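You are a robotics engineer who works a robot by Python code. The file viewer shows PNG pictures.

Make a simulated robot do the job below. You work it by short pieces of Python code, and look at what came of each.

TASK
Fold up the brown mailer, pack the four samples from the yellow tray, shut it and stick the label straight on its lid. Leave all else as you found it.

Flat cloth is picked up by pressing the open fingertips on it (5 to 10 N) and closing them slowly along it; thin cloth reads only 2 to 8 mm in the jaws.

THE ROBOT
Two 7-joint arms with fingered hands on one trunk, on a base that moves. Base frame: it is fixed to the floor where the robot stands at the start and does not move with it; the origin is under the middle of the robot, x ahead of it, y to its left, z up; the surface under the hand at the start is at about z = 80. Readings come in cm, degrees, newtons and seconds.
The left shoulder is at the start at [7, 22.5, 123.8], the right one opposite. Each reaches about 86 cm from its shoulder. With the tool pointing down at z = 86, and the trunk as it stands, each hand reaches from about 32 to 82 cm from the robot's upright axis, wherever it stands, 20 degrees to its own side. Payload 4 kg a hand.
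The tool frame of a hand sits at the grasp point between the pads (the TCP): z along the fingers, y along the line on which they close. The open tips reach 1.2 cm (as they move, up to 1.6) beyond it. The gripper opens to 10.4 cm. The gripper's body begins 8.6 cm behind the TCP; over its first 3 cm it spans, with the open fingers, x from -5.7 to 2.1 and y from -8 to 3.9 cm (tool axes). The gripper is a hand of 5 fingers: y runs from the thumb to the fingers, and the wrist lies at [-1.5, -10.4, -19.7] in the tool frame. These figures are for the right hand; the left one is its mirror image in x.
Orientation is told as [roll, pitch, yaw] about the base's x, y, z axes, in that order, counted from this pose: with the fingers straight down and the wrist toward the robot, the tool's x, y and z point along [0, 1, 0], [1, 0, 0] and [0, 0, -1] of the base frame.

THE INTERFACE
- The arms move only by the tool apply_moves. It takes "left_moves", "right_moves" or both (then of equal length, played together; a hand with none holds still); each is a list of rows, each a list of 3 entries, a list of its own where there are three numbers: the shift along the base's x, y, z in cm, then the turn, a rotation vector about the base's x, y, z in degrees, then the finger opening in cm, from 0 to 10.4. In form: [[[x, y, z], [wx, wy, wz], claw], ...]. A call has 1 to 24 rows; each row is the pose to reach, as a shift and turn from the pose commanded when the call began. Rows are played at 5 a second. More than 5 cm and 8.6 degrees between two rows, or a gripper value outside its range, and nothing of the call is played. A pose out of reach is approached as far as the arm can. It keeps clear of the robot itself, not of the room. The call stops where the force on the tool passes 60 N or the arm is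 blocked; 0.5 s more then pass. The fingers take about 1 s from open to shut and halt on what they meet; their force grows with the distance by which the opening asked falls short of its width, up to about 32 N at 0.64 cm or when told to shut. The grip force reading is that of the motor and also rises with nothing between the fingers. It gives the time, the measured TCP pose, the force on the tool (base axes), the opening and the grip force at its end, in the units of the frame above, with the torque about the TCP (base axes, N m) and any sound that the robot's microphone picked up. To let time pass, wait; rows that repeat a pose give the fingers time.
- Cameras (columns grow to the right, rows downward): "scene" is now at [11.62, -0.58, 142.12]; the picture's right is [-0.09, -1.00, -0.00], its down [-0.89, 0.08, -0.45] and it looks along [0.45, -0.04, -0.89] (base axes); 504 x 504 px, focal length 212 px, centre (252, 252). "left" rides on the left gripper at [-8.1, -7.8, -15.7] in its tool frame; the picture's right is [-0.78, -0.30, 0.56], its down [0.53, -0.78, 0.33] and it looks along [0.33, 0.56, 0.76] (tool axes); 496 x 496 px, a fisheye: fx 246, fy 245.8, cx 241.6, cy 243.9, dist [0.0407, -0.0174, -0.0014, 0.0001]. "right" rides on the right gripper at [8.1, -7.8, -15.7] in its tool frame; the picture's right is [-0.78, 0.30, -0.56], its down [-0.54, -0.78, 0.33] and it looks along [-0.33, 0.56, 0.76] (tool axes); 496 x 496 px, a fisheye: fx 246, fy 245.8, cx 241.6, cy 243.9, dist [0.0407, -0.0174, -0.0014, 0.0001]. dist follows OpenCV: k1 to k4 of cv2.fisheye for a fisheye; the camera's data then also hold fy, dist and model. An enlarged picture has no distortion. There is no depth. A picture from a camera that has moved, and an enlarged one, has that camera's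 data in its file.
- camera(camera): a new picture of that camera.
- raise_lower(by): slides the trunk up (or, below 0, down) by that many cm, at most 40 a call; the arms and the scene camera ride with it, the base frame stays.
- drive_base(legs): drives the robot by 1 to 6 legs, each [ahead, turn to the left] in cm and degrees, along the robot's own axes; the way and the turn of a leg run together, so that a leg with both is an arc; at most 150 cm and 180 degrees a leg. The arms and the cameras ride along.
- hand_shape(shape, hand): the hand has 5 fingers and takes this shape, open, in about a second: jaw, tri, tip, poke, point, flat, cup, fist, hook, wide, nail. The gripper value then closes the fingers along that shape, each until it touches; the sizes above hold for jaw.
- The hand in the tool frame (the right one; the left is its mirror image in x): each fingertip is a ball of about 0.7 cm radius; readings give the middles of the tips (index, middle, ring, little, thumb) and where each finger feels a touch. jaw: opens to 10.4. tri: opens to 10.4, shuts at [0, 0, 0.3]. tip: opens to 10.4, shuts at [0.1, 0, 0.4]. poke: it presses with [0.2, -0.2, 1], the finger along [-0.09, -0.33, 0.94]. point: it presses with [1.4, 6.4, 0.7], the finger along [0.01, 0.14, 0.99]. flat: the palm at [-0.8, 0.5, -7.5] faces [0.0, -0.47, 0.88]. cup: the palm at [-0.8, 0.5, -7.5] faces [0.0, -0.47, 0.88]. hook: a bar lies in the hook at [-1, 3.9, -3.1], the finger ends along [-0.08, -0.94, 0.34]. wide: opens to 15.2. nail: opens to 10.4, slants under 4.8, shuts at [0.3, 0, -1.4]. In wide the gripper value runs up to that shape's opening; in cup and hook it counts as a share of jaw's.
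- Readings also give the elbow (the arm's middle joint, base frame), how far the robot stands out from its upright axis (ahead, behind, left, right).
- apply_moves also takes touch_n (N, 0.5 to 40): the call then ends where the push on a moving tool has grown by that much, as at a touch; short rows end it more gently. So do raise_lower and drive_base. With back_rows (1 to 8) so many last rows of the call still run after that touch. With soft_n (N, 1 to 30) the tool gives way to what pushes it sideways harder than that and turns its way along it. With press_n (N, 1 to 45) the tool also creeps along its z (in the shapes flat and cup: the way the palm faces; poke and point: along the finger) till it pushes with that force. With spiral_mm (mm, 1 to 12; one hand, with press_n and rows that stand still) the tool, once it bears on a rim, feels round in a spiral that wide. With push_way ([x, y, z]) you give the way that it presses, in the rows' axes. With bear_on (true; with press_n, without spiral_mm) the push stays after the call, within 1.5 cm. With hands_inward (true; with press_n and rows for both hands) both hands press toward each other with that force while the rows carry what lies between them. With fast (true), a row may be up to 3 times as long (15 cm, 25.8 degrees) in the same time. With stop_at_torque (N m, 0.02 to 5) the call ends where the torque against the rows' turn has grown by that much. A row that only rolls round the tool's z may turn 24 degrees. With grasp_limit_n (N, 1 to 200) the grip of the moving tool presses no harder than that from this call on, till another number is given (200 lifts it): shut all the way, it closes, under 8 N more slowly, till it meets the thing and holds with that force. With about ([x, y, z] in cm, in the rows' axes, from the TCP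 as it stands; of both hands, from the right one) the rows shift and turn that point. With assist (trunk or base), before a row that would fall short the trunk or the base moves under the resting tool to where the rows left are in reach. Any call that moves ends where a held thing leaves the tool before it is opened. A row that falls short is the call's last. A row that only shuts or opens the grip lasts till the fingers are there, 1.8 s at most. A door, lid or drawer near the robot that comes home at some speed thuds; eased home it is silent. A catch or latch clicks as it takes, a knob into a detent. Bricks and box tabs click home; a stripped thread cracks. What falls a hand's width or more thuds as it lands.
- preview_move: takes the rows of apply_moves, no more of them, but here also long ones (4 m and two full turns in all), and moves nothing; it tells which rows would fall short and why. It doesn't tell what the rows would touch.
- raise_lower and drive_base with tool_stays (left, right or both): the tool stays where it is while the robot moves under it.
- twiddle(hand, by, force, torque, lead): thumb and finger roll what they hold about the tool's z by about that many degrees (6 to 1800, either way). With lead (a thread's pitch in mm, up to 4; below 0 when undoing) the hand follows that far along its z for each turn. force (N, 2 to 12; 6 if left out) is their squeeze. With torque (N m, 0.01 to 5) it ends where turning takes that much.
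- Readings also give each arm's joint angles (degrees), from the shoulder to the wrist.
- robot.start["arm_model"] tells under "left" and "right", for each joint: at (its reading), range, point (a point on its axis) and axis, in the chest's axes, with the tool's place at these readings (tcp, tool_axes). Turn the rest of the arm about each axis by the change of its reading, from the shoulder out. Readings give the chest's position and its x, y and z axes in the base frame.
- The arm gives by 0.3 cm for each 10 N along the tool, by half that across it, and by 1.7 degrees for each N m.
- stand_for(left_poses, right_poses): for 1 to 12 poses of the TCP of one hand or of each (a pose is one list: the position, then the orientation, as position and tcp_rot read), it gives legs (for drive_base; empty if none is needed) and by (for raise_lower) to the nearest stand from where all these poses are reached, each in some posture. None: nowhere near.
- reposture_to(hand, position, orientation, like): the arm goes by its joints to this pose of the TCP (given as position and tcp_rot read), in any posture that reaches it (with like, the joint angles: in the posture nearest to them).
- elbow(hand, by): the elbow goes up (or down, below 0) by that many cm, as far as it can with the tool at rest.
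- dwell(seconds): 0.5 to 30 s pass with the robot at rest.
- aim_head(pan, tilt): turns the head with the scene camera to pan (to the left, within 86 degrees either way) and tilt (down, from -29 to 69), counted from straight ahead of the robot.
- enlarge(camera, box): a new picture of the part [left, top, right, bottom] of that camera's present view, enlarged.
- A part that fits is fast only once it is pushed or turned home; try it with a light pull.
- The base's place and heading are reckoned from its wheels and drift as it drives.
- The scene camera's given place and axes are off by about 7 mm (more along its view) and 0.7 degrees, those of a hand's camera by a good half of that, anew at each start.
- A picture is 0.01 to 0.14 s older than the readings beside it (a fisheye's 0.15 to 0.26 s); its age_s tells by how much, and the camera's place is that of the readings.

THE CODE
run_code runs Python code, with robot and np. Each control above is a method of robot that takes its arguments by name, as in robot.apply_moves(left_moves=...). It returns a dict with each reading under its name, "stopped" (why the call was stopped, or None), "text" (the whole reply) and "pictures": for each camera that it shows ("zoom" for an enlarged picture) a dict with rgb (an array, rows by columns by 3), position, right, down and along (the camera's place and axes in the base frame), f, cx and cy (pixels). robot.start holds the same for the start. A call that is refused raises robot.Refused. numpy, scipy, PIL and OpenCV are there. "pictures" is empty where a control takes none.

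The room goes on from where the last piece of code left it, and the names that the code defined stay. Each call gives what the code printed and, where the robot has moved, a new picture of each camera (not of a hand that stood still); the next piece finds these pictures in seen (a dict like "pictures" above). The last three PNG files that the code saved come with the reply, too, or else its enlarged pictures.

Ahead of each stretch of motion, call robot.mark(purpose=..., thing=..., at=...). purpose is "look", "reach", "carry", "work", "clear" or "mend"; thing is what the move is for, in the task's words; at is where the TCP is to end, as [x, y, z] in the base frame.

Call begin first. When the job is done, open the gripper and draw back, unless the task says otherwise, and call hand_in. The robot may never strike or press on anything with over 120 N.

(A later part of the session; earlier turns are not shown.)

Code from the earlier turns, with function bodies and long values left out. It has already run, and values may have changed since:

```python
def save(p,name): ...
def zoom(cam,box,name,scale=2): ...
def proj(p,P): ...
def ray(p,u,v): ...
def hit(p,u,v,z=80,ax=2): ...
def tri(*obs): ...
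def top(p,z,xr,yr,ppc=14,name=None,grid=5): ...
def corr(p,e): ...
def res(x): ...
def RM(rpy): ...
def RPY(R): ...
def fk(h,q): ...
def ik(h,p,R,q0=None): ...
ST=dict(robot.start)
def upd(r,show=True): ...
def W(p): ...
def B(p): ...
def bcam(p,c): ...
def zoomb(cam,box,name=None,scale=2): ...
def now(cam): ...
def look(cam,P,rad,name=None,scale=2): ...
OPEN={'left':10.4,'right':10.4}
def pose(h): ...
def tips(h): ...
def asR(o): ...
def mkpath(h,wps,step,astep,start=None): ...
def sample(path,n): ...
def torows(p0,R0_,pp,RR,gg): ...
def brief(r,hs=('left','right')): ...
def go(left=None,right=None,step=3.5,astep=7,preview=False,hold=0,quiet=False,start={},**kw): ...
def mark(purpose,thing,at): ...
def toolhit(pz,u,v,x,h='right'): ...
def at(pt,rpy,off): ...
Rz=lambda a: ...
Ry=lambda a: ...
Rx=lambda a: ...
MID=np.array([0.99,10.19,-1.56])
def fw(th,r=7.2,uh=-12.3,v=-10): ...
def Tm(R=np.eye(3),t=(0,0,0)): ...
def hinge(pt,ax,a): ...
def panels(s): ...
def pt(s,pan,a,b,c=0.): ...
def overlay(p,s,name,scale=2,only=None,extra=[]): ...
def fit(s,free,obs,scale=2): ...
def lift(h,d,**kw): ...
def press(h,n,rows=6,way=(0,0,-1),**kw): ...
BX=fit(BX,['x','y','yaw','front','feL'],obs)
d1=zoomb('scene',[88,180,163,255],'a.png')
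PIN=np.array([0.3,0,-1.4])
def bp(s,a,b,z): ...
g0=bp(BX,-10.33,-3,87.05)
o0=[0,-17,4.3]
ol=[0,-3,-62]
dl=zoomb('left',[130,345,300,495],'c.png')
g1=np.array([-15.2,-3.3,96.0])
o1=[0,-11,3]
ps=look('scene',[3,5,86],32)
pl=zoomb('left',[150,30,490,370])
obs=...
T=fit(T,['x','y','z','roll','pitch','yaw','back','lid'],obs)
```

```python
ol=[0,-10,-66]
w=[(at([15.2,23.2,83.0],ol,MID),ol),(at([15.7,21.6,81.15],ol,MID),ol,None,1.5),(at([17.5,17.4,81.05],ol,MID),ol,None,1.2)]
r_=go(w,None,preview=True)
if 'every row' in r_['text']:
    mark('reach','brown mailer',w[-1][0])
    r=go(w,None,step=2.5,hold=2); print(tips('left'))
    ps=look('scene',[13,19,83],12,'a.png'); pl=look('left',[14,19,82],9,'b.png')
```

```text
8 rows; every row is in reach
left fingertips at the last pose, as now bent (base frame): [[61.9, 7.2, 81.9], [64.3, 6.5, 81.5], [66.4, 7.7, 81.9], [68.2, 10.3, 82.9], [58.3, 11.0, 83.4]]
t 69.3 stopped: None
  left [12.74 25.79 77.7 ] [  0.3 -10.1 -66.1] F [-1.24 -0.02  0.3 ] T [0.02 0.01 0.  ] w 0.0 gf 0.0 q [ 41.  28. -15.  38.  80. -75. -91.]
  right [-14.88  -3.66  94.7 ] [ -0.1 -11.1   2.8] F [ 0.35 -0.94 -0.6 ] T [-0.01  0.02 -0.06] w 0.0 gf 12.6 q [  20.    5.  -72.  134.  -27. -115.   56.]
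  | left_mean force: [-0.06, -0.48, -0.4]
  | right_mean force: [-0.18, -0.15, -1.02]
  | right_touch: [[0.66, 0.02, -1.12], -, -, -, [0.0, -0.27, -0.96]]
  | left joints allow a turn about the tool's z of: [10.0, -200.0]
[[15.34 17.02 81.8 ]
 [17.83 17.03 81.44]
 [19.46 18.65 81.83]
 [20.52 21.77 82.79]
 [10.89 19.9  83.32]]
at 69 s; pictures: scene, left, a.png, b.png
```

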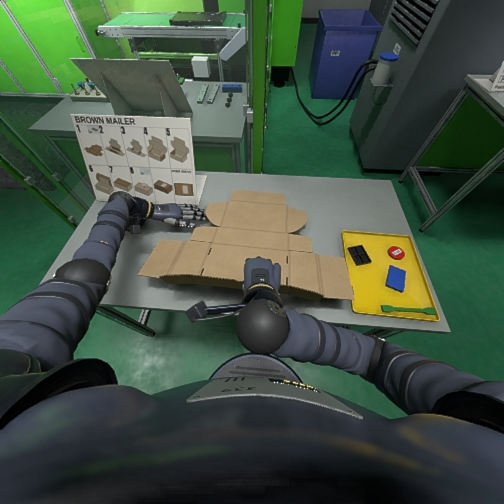

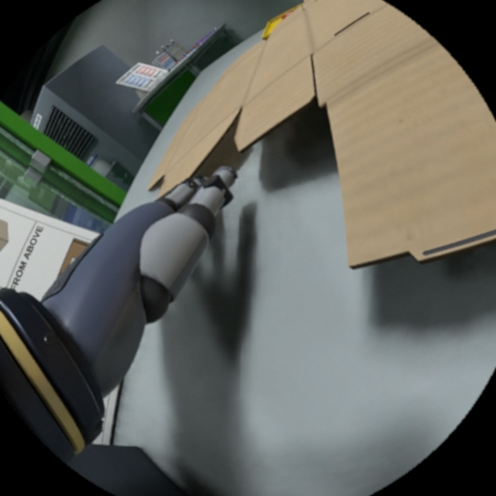

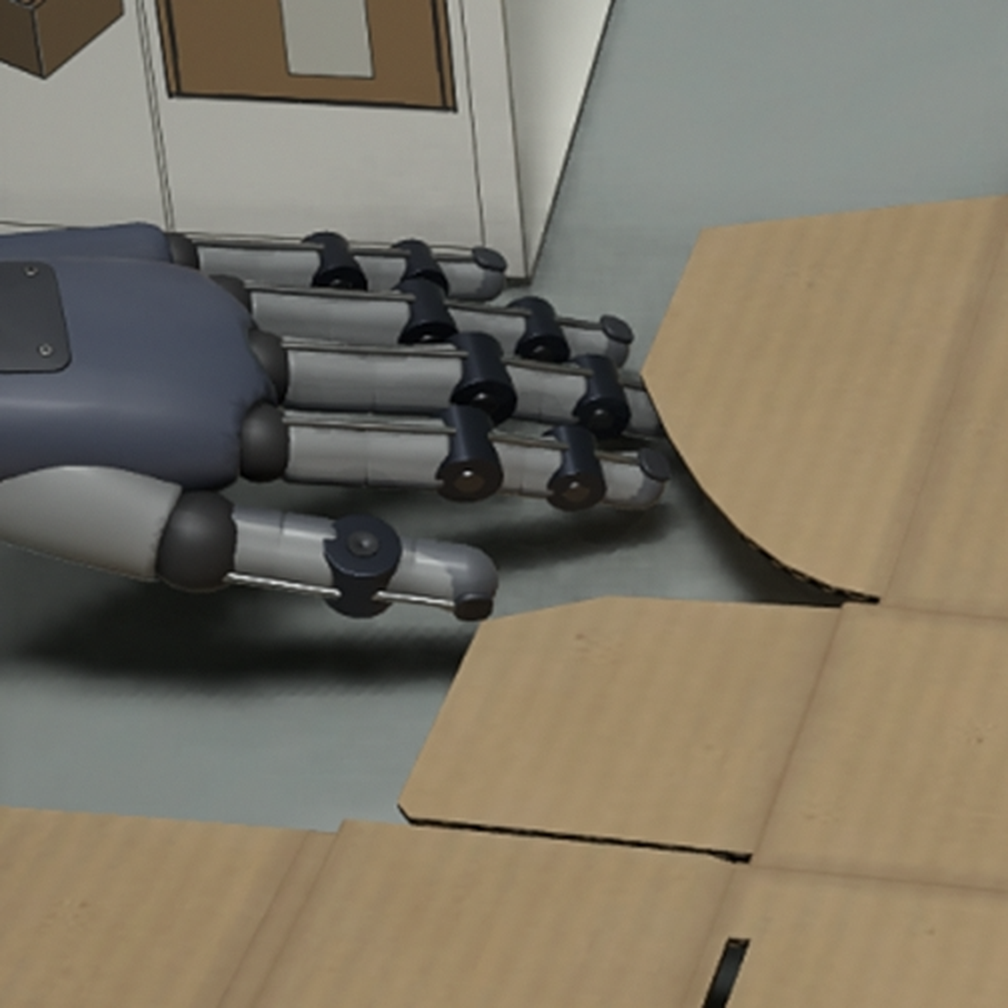

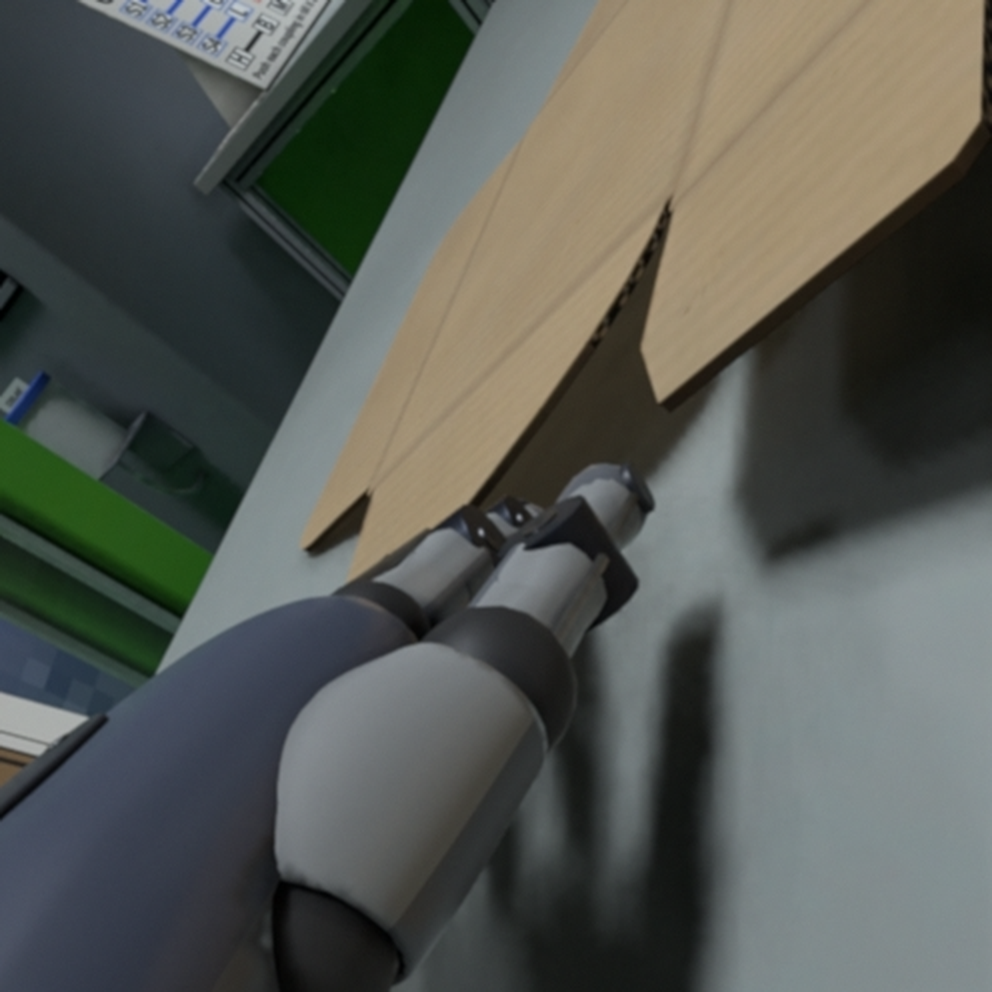

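```python
ps2=look('scene',[3,0,86],34); T2=dict(T); T2.update(yaw=-3,roll=3,y=-1.2); overlay(ps2,T2,'a.png')
print(ST['left_fingertips'])
print('corner',hit(ps,643/2,374/2,82.8),hit(ps,701/2,229/2,82.3))
```

```text
[[-1.17, 9.64, -2.45], [1.11, 10.57, -1.91], [3.26, 9.83, -2.43], [5.5, 7.61, -3.79], [-4.06, 5.54, -4.74]]
corner [17.62 17.   82.8 ] [22.91 16.7  82.3 ]
at 69 s; pictures: a.png
```

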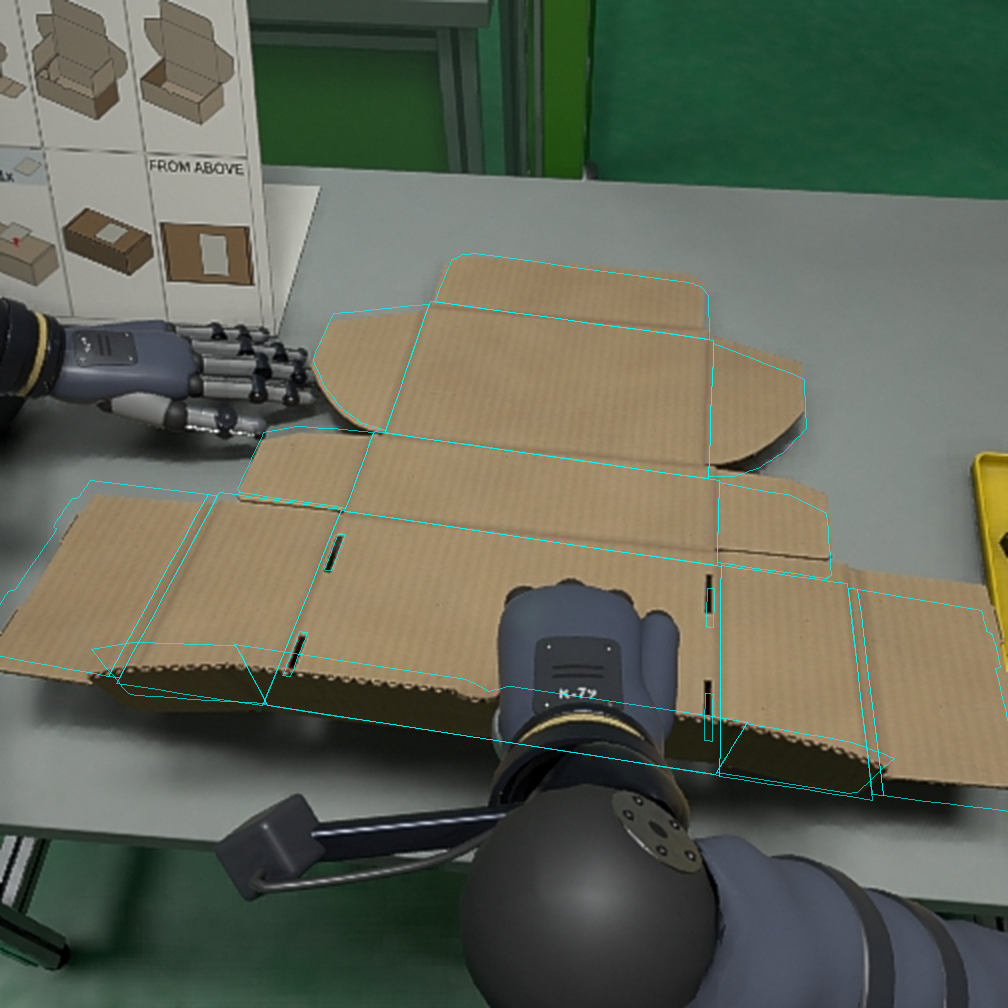

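```python
MID=np.array([1.11,10.57,-1.91]); IDF=np.array([-1.17,9.64,-2.45])
ol=[0,-12,-66]
w=[(at([17.8,17.1,80.88],ol,MID),ol,None,0.5),(at([19.4,14.0,80.88],ol,MID),ol,None,0.9)]
r_=go(w,None,preview=True)
if 'every row' in r_['text']:
    mark('reach','brown mailer',w[-1][0])
    r=go(w,None,hold=2); print(tips('left'))
    ps=look('scene',[15,16,83],12,'a.png'); pl=look('left',[16,16,82],9,'b.png')
```

```text
6 rows; every row is in reach
left fingertips at the last pose, as now bent (base frame): [[62.6, 3.9, 81.4], [65.1, 3.2, 81.0], [67.1, 4.4, 81.3], [68.9, 7.1, 82.2], [59.1, 7.8, 82.7]]
t 70.9 stopped: None
  left [14.4  22.69 76.94] [ -0.3 -11.9 -65.9] F [ 0.81 -0.3   0.  ] T [-0.02 -0.01 -0.02] w 0.0 gf 0.0 q [ 45.  24. -15.  30.  79. -73. -94.]
  right [-14.85  -3.66  94.66] [ -0.1 -11.    3.1] F [-0.12 -0.34 -1.3 ] T [ 0.01  0.   -0.09] w 0.0 gf 12.1 q [  20.    5.  -72.  134.  -27. -115.   56.]
  | left_mean force: [-0.1, 0.25, 0.26]
  | right_mean force: [-0.02, -0.42, -0.79]
  | right_touch: [[0.74, 0.08, -0.96], -, -, -, [0.08, -0.45, -0.9]]
  | left joints allow a turn about the tool's z of: [0.0, -190.0]
[[16.99 14.07 81.33]
 [19.43 13.93 81.12]
 [21.11 15.7  81.33]
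 [22.16 18.86 82.19]
 [12.53 16.99 82.74]]
at 71 s; pictures: scene, left, a.png, b.png
```

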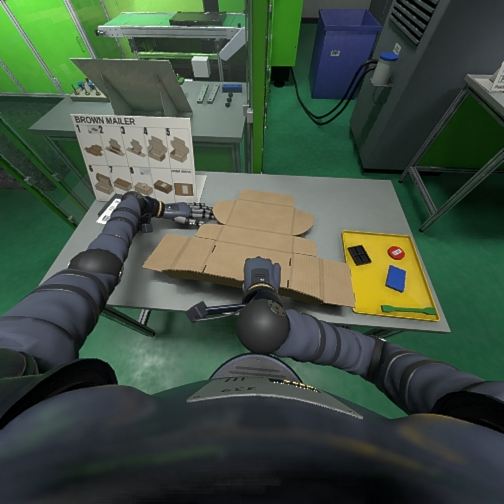

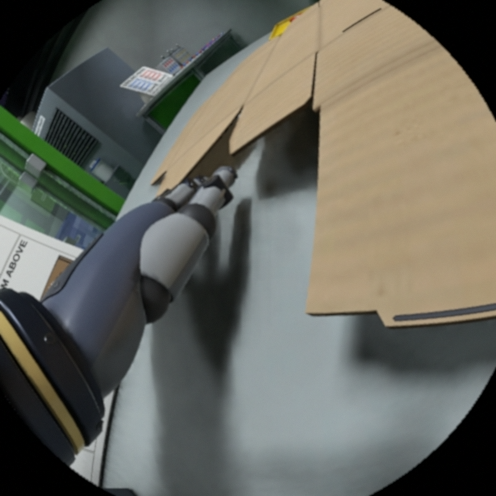

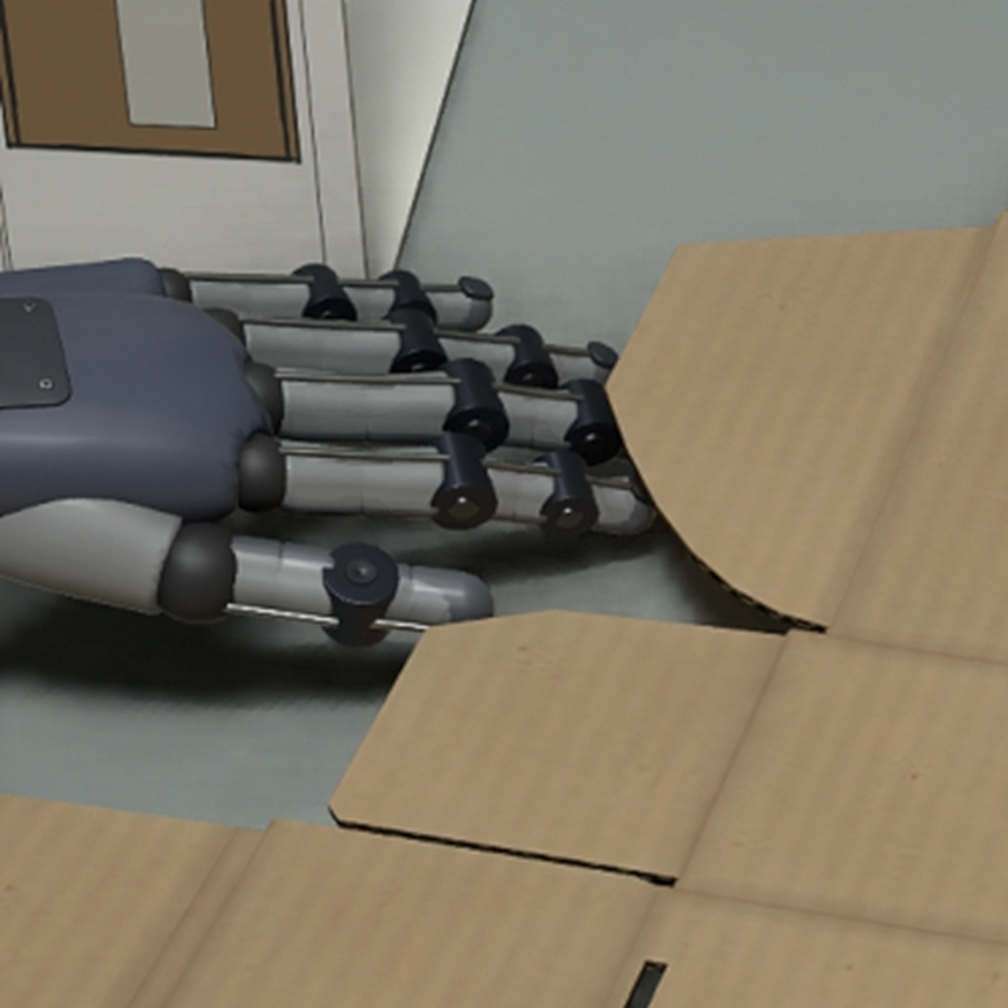

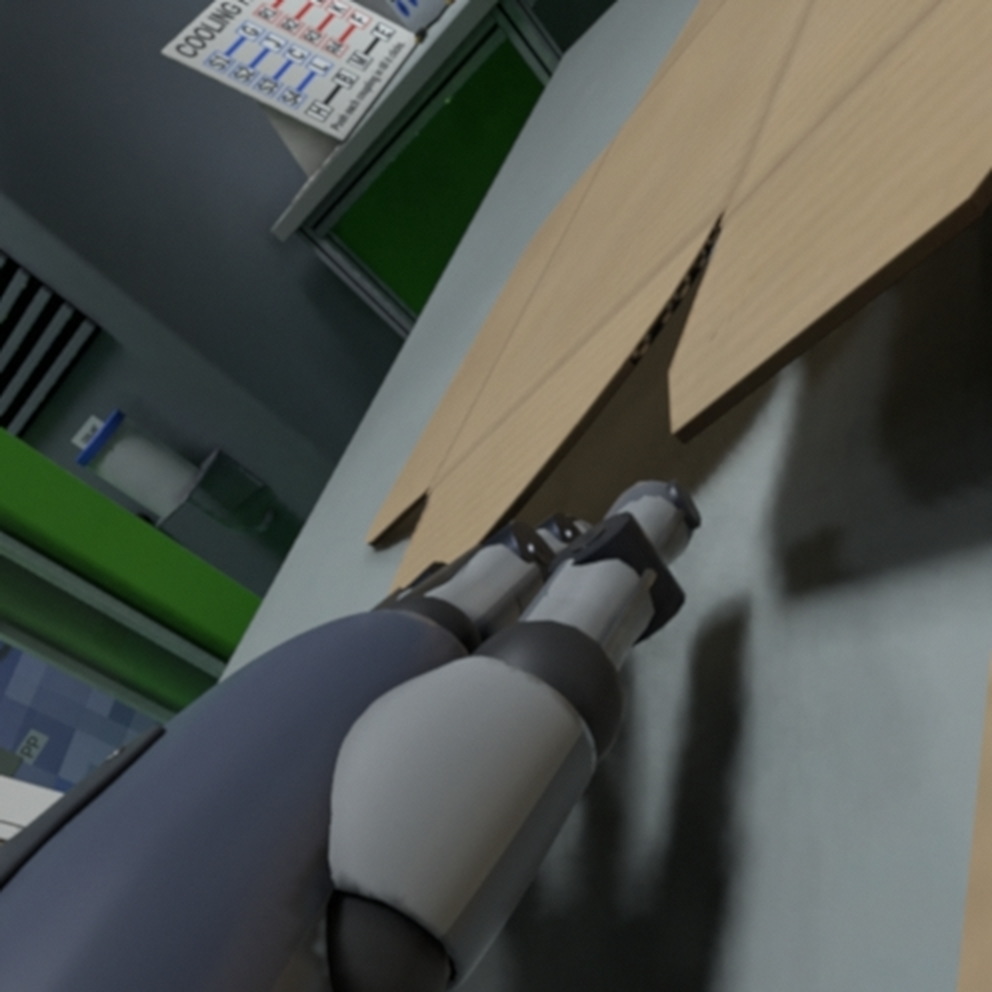

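```python
o2=[0,-12,-2]
g2=np.array([-15.8,-3.5,87.15])
w=[(at([-15.5,-3.4,91.5],[0,-11,1],PIN),[0,-11,1]),(at(g2,o2,PIN),o2)]
r_=go(None,w,preview=True)
if 'every row' in r_['text']:
    mark('carry','brown mailer',w[-1][0])
    r=go(None,w,step=1.4,hold=2)
    T2.update(x=-6.3,y=-1.6,z=0.5,pitch=-3,roll=1,yaw=-7,back=0,lid=0)
    ps=look('scene',[3,0,82],34); overlay(ps,T2,'a.png'); ps1=look('scene',[15,16,83],12,'b.png')
```

```text
3 rows; every row is in reach
right fingertips at the last pose, as now bent (base frame): [[27.1, -4.5, 87.2], [25.0, -5.3, 91.5], [24.3, -6.8, 92.2], [23.8, -7.9, 92.6], [25.7, -4.3, 87.1]]
t 72.8 stopped: None
  left [14.34 22.7  76.94] [ -0.3 -11.9 -65.9] F [-0.25  0.55  0.4 ] T [0.03 0.03 0.03] w 0.0 gf 0.0 q [ 45.  24. -15.  30.  79. -73. -94.]
  right [-15.43  -3.66  85.83] [ -0.  -12.3  -2.2] F [-0.7 -0.5  4. ] T [-0.   -0.07 -0.08] w 0.0 gf 11.8 q [  13.   11.  -77.  123.  -34. -103.   69.]
  | left_mean force: [0.12, 0.43, -0.84]
  | left_touch: [-, [0.94, 10.66, -2.94], -, -, -]
  | right_mean force: [-0.15, -0.82, 3.67]
  | right_touch: [[0.73, 0.03, -0.9], -, -, -, [0.21, -0.33, -1.31]]
  | right joints allow a turn about the tool's z of: [40.0, -310.0]
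at 73 s; pictures: scene, right, a.png, b.png
```

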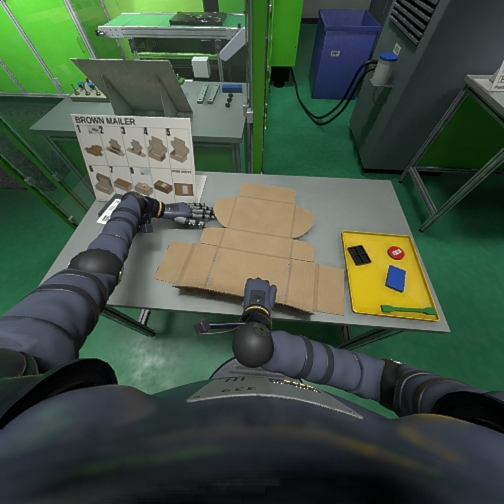

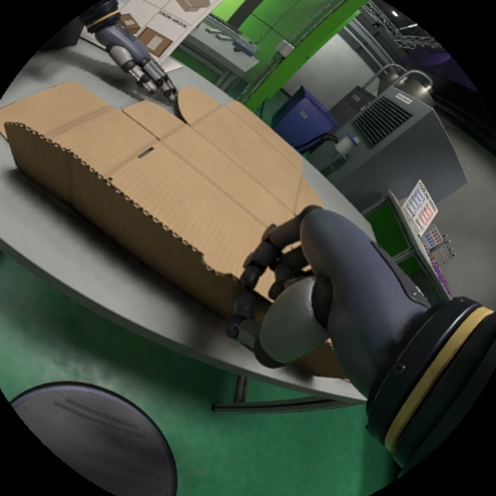

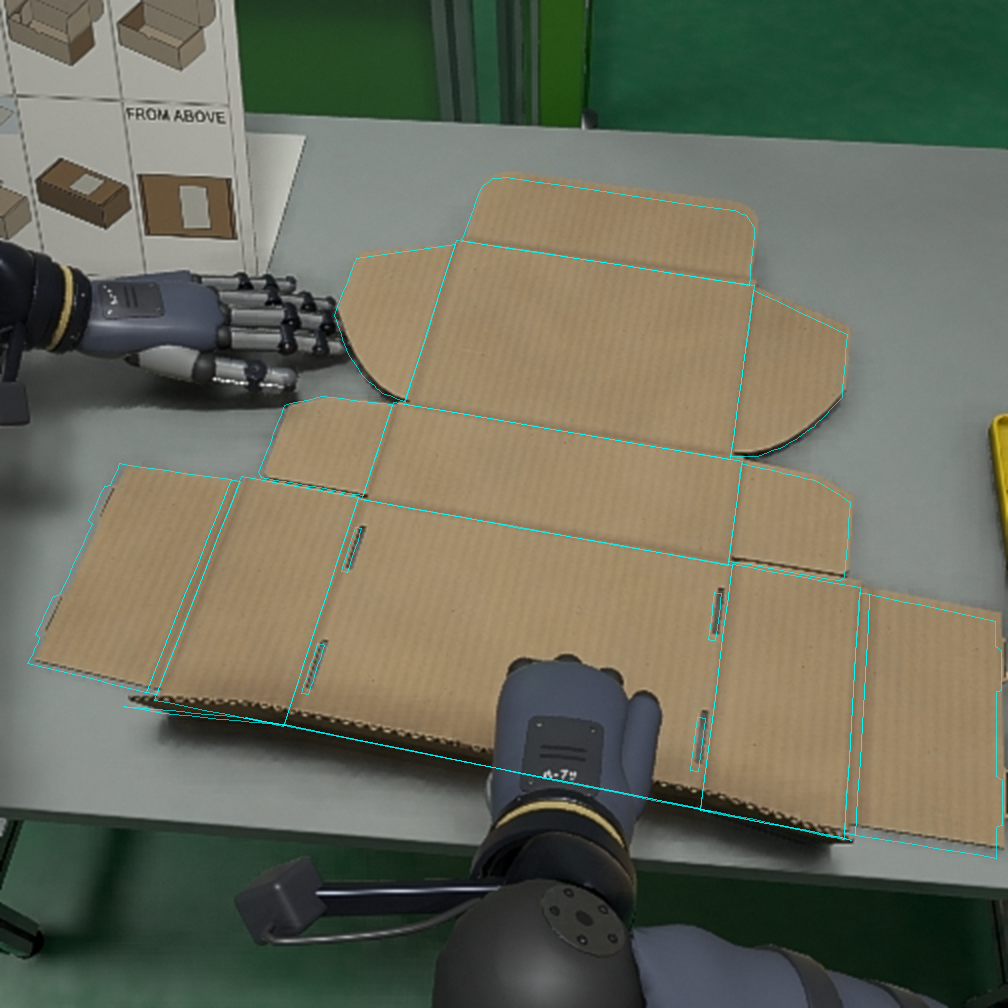

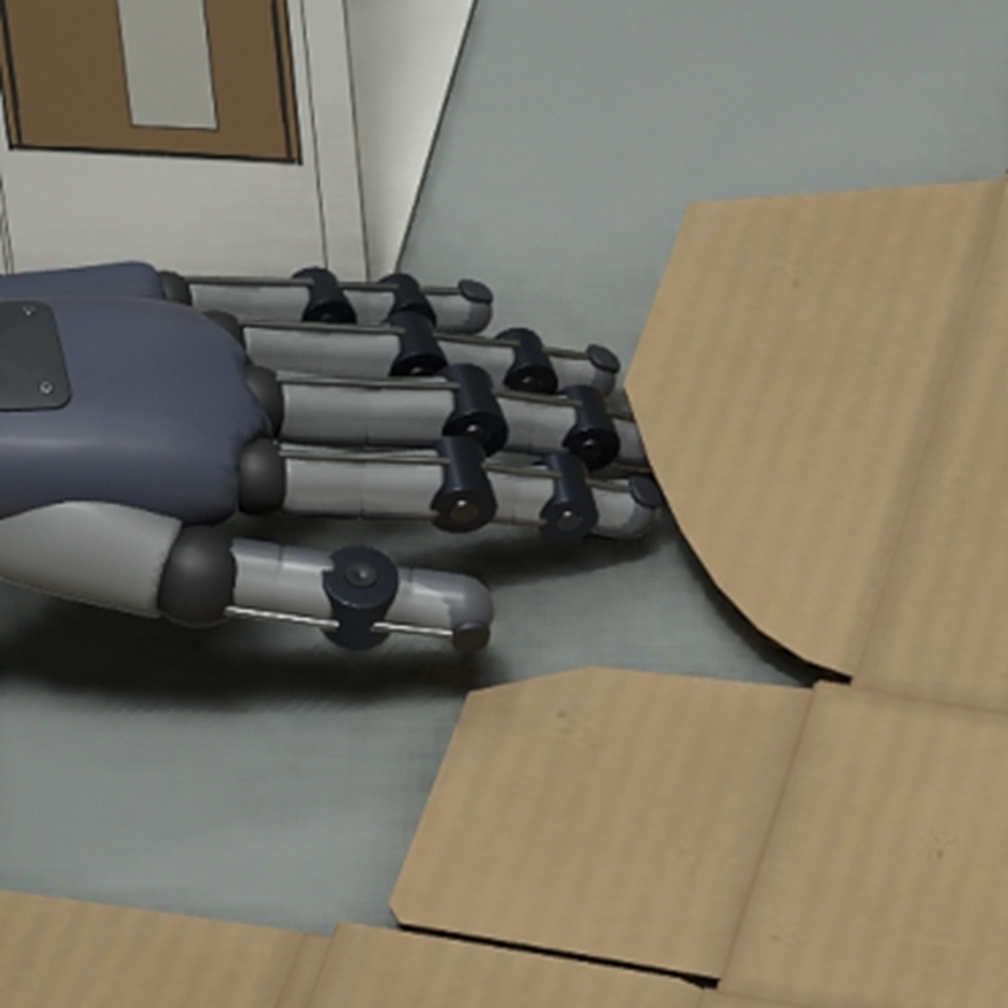

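```python
obs=[(ps,'floor',6,12.2,362,527),(ps,'floor',2.63,12.2,345,571),(ps,'floor',-2.63,12.2,324,641),(ps,'floor',-6,12.2,306,692),(ps,'floor',2.63,-12.2,714,639),(ps,'floor',6,-12.2,720,589),(ps,'floor',-2.63,-12.2,704,712),(ps,'floor',-6,-12.2,697,770),
(ps,'lid',16.7,11.8,409,401),(ps,'lid',16.7,-11.8,732,453),(ps,'wingR',23.4,-19.1,844,389),(ps,'wingR',29.25,-19.1,849,327),(ps1,'wingL',23.4,19.1,626,382),(ps1,'wingL',29.25,19.1,687,204)]
T2=fit(T2,['x','y','yaw'],obs)
BX.update(x=T2['x'],y=T2['y'],yaw=T2['yaw'],feL=-7,feR=-7)
Y=BX['yaw']; oh=[0,0,Y]
p,R=pose('right')
mark('reach','brown mailer',bp(BX,-1.5,0,79.6))
r=go(None,[(p+[0,0,0.15],None,3.2)],quiet=True)
r=go(None,[(p+[0.2,0,2.6],[0,-10,-3],3.2),(bp(BX,-4.0,-1,88.2),[0,-3,Y]),(bp(BX,-1.6,0,84),oh),(bp(BX,-1.5,0,80.6),oh)],step=2.2,quiet=True)
r=go(None,[(bp(BX,-1.5,0,79.2),oh,None,0.35)],touch_n=5,quiet=True)
press('right',15)
print(tips('right'))
ps=look('scene',[3,0,82],34); overlay(ps,BX,'a.png'); ps1=look('scene',[15,16,83],12,'b.png')
```

```text
{'x': -6.03, 'y': -1.75, 'yaw': -6.93} res cm [0.15 0.21 0.01 0.19 0.17 0.06 0.11 0.22 0.19 0.07 0.4  0.4  0.4  0.29]
t 80.6 stopped: None
  right [-7.42 -1.47 79.62] [ 0.4 -0.4 -7.1] F [-0.68 -1.73 14.5 ] T [ 0.06 -0.1  -0.08] w 3.24 gf 0.1 q [ 16.   3. -62. 102. -19. -92.  66.]
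  | left_mean force: [0.04, 0.0, -0.02]
  | right_mean force: [-1.94, -1.38, 12.91]
  | right_still pressing with: 15
  | right_touch: [[0.58, 1.88, -0.67], -, -, -, [-0.08, -2.66, -0.82]]
  | right joints allow a turn about the tool's z of: [20.0, -250.0]
[[-5.14 -1.48 81.03]
 [-7.88 -2.35 84.37]
 [-8.5  -3.91 85.14]
 [-8.69 -4.95 85.72]
 [-9.72 -1.03 81.1 ]]
at 81 s; pictures: scene, right, a.png, b.png
```

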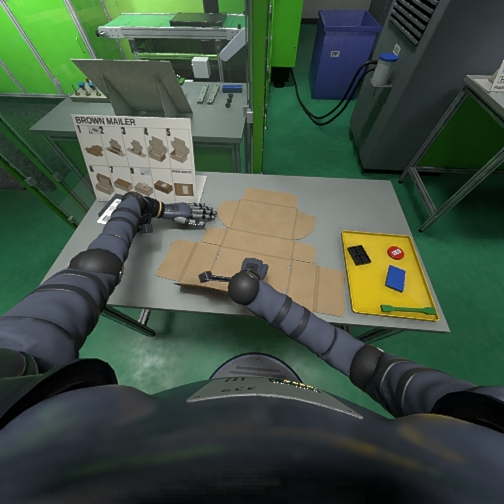

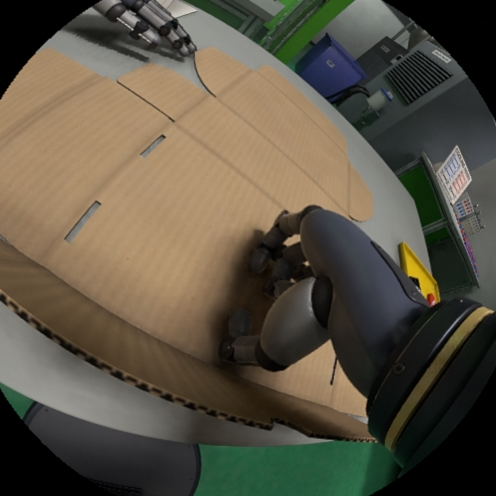

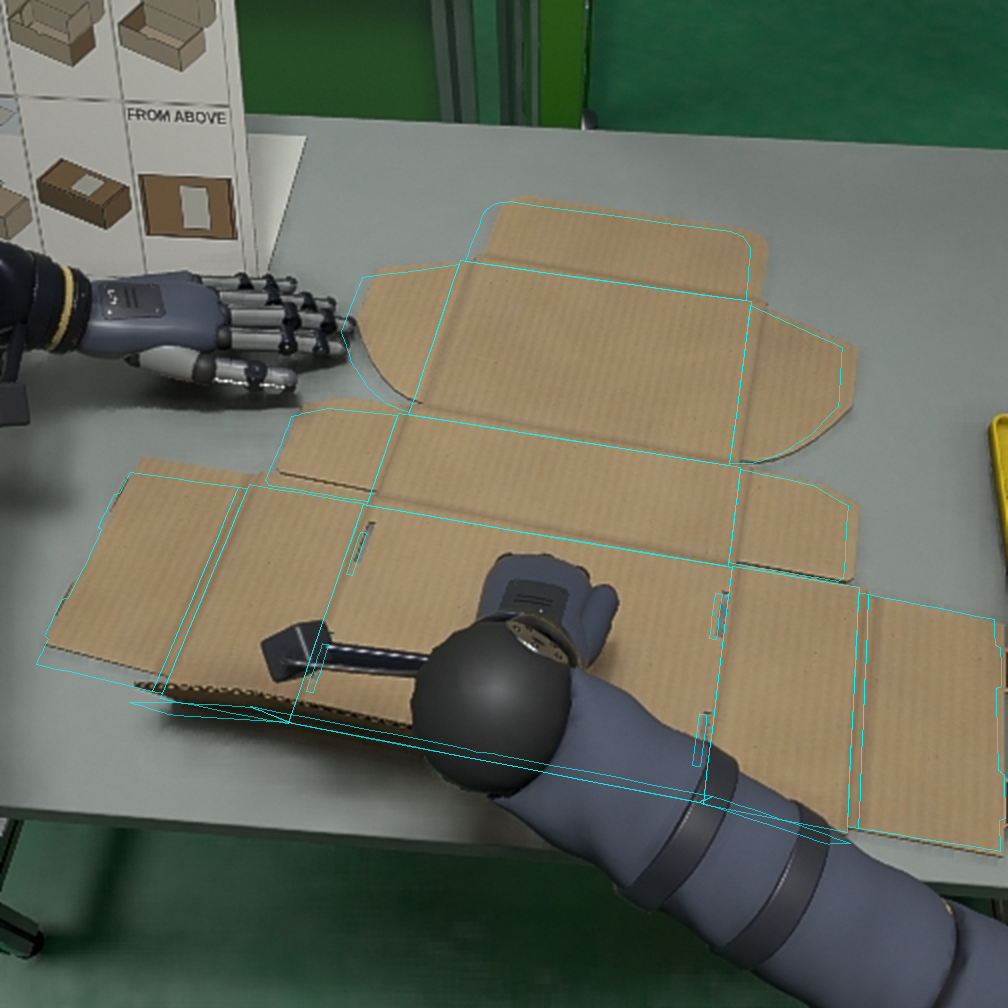

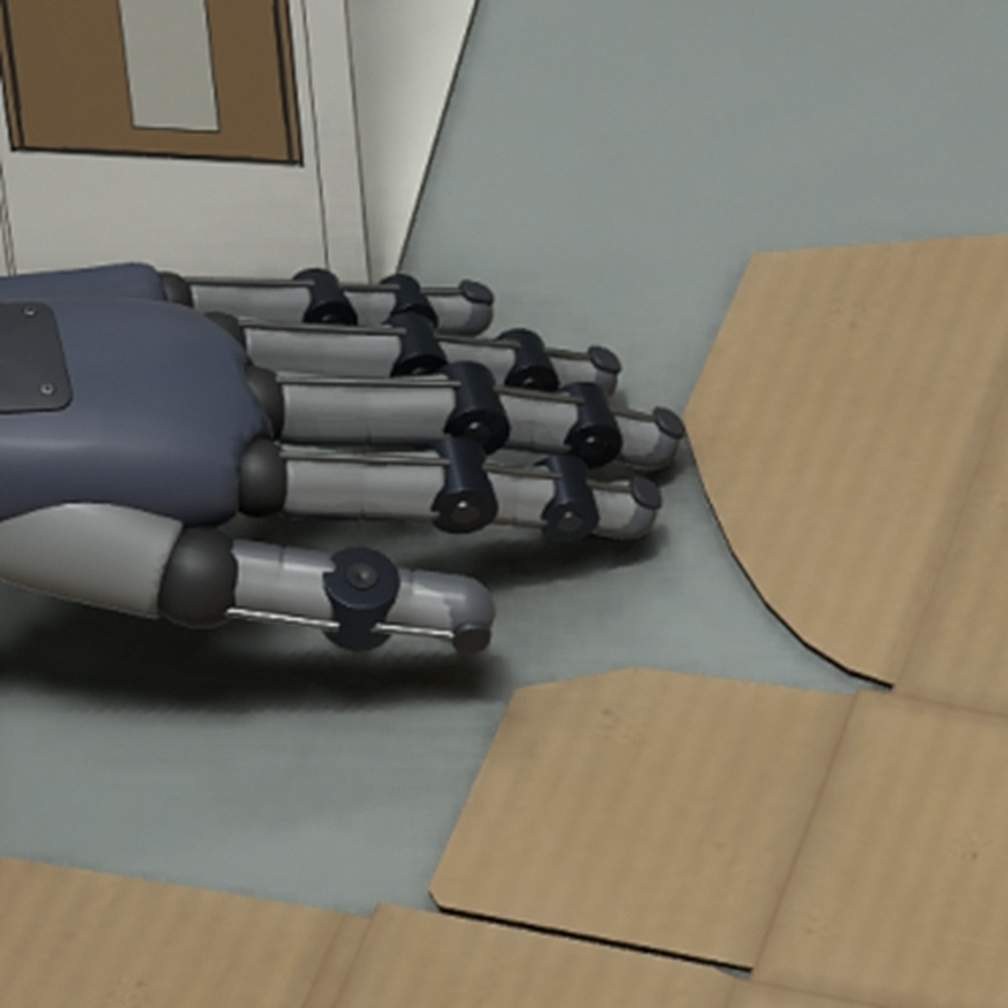

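```python
obs=[(ps,'floor',6,12.2,373,522),(ps,'floor',2.63,12.2,357,564),(ps,'floor',2.63,-12.2,718,641),(ps,'floor',6,-12.2,725,592),(ps,'floor',-2.63,-12.2,707,714),(ps,'floor',-6,-12.2,699,771),
(ps,'lid',16.7,11.8,422,402),(ps,'lid',16.7,-11.8,741,462),(ps,'wingR',23.4,-19.1,853,403),(ps,'wingR',29.25,-19.1,858,343),(ps1,'wingL',23.4,19.1,685,424),(ps1,'wingL',29.25,19.1,752,253),(ps,'inL',7.6,29.95,141,458),(ps,'inL',-7.6,29.95,47,645)]
BX=fit(BX,['x','y','yaw'],obs)
pr=zoomb('right',[0,200,290,490]); overlay(pr,BX,'a.png')
Y=BX['yaw']; JP=np.array([0,0,0.35])
g0=pt(BX,'front',-8.2-5.8,0.3); o0=[0,-16,Y]; print(g0)
g1=np.array([-15.3,-1.6,g0[2]+7]); o1=[6,-13,2.5]
g2=np.array([-15.7,-1.6,g0[2]]); o2=[0,-15,2]
w=[(pose('right')[0]+[0,0,9],None),(at(g0+[-0.8,0,4],o0,JP),o0),(at(g0,o0,JP),o0),(at(g0+[0,0,6.5],o0,JP),[6,-14,Y]),(at(g1,o1,JP),o1),(at(g2,o2,JP),o2)]
r_=go(None,w,preview=True)
```

```text
{'x': -5.48, 'y': -2.07, 'yaw': -8.53} res cm [0.04 0.07 0.28 0.03 0.17 0.54 0.19 0.06 0.41 0.49 0.11 0.21 0.24 0.05]
[-15.11  -0.32  85.68]
13 rows; right hand would fall short: row 6, 8, 9, 10, 11, 12 (row 6: the arm would meet the robot's body; short by 0.8 cm and 2.0 degrees; another posture of the arm reaches the last pose; with assist the robot looks for a place from which the rows are in reach)
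right fingertips at the last pose, as now bent (base frame): [[28.8, -3.1, 87.2], [25.3, -3.4, 89.7], [24.4, -4.8, 90.5], [23.9, -5.8, 90.9], [24.4, -2.1, 86.1]]
at 81 s; pictures: scene, a.png
```

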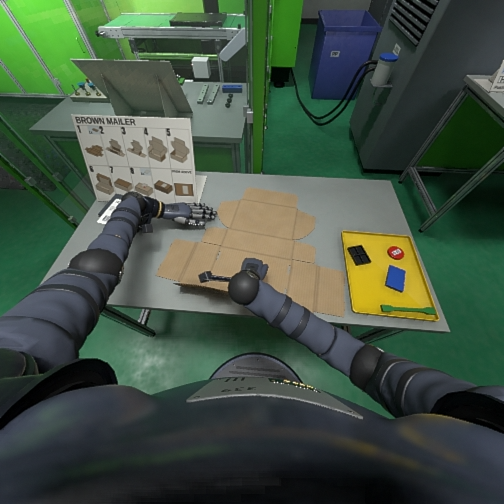

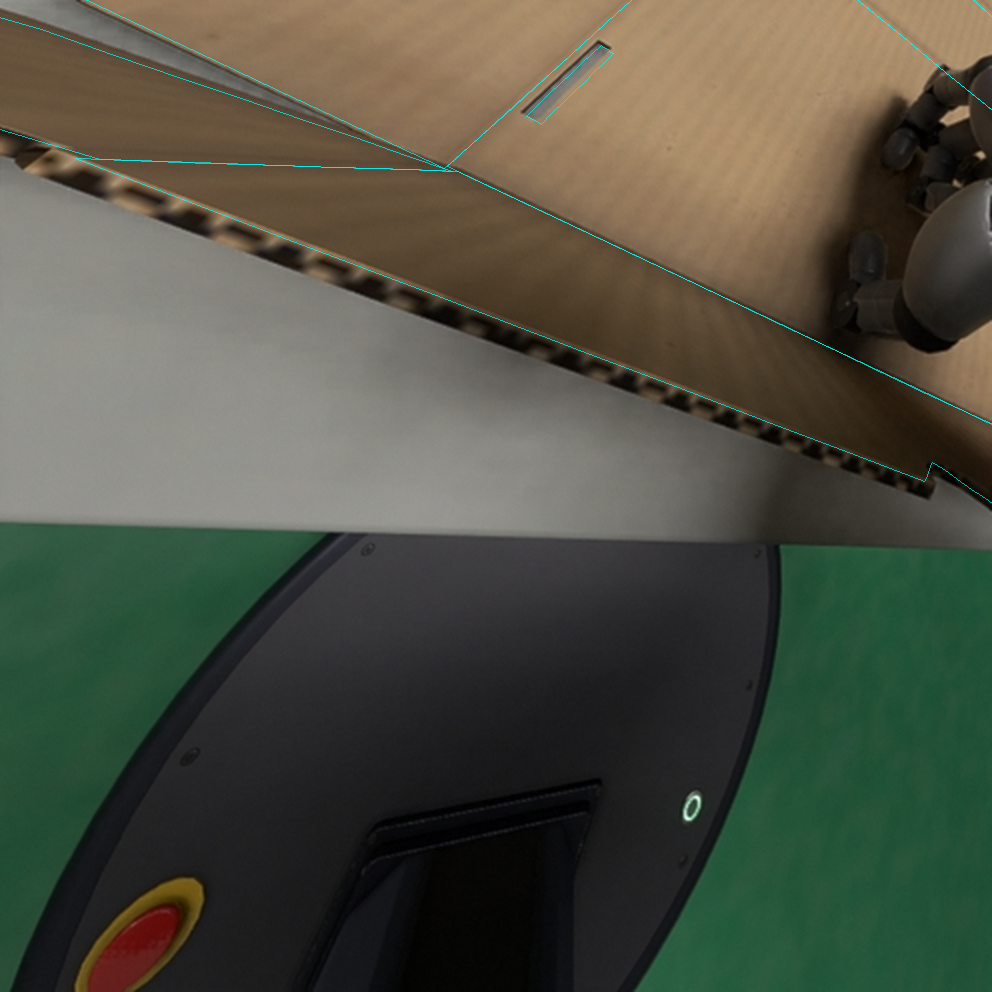

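```python
def plan(b,pit,u1,h):
    g0=pt(BX,'front',-8.2-5.8,b); o0=[0,pit,Y]
    g1=np.array([u1,-2.1+b,g0[2]+h]); o1=[6,pit,2.5]; g2=np.array([u1-0.3,-2.1+b,g0[2]]); o2=[0,pit,2]
    return [(pose('right')[0]+[0,0,9],None),(at(g0+[-0.6,0,4],o0,JP),o0),(at(g0,o0,JP),o0),(at(g0+[0,0,h],o0,JP),[6,pit,Y]),(at(g1,o1,JP),o1),(at(g2,o2,JP),o2)]
for a in [(-2,-8,-14.5,7),(-3,-10,-14.5,7),(-2,-5,-14.5,6.5),(-4,-10,-15,7)]:
    print(a); r_=robot.preview_move; r_=go(None,plan(*a),preview=True)
```

```text
(-2, -8, -14.5, 7)
13 rows; every row is in reach
right fingertips at the last pose, as now bent (base frame): [[29.3, -5.8, 86.9], [26.1, -6.2, 89.9], [25.3, -7.6, 90.7], [24.9, -8.6, 91.2], [24.8, -4.7, 86.4]]
(-3, -10, -14.5, 7)
13 rows; every row is in reach
right fingertips at the last pose, as now bent (base frame): [[29.0, -6.7, 87.0], [25.7, -7.1, 89.8], [24.8, -8.5, 90.7], [24.4, -9.6, 91.1], [24.4, -5.7, 86.3]]
(-2, -5, -14.5, 6.5)
12 rows; every row is in reach
right fingertips at the last pose, as now bent (base frame): [[29.4, -5.8, 86.8], [26.4, -6.2, 89.9], [25.6, -7.7, 90.8], [25.2, -8.7, 91.3], [24.8, -4.8, 86.5]]
(-4, -10, -15, 7)
13 rows; every row is in reach
right fingertips at the last pose, as now bent (base frame): [[28.2, -7.6, 87.0], [25.0, -7.9, 89.8], [24.1, -9.4, 90.7], [23.7, -10.4, 91.1], [23.7, -6.5, 86.3]]
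at 81 s; pictures: scene
```

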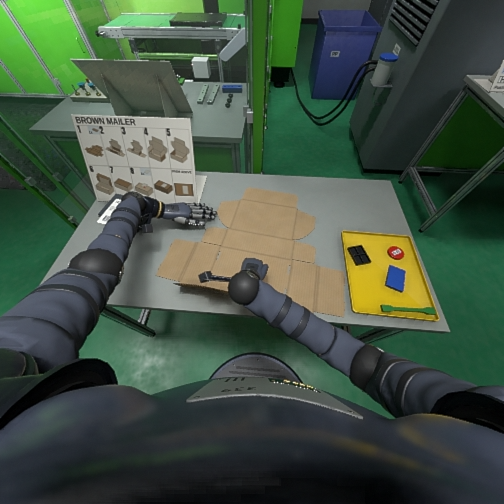

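```python
w=plan(-2,-9,-14.5,7)
mark('mend','brown mailer',w[2][0])
lift('right',[0,0,3])
r=go([(at([18.3,15.0,80.95],ol,MID),ol)],[(pose('right')[0]+[-1.5,-0.5,5],None),(w[1][0]+[0.5,0,1],w[1][1])],step=3,quiet=True)
r=upd(robot.hand_shape(shape='jaw',hand='right'),False); OPEN['right']=10.4
r=go(None,[(w[2][0]+[-0.3,0,1.5],w[2][1],5),(w[2][0],w[2][1],3)],step=1.5,quiet=True)
r=go(None,[(None,None,0)],grasp_limit_n=30,hold=2)
print(tips('right'),tips('left'))
ps=look('scene',[3,0,82],34); overlay(ps,BX,'a.png'); pr=look('right',pose('right')[0],8,'b.png')
```

```text
t 87.2 stopped: None
  left [13.33 23.44 76.83] [ -0.3 -12.  -65.9] F [-0.17  0.26  0.  ] T [-0.03  0.02  0.02] w 0.0 gf 0.1 q [ 42.  25. -14.  35.  80. -74. -93.]
  right [-15.31  -2.6   86.17] [-0.3 -9.2 -8.5] F [-0.81 -1.25  1.6 ] T [-0.02 -0.08 -0.02] w 0.65 gf 29.7 q [   5.    2.  -69.  119.  -41. -103.   63.]
  | left_mean force: [0.01, 0.03, 0.14]
  | right_mean force: [0.01, -0.26, 0.25]
  | right_touch: [[1.1, 0.29, 0.36], [-0.98, 0.32, 0.31], [-2.63, 0.2, -0.03], -, [0.34, 0.02, 0.02]]
  | right joints allow a turn about the tool's z of: [20.0, -310.0]
[[-14.47  -1.61  86.06]
 [-14.63  -3.69  86.15]
 [-14.86  -5.38  86.3 ]
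 [-15.36  -6.9   87.48]
 [-15.78  -2.26  85.99]] [[15.92 14.83 81.24]
 [18.42 14.81 81.06]
 [20.04 16.46 81.23]
 [21.09 19.62 82.09]
 [11.46 17.75 82.64]]
at 87 s; pictures: scene, right, left, a.png, b.png
```

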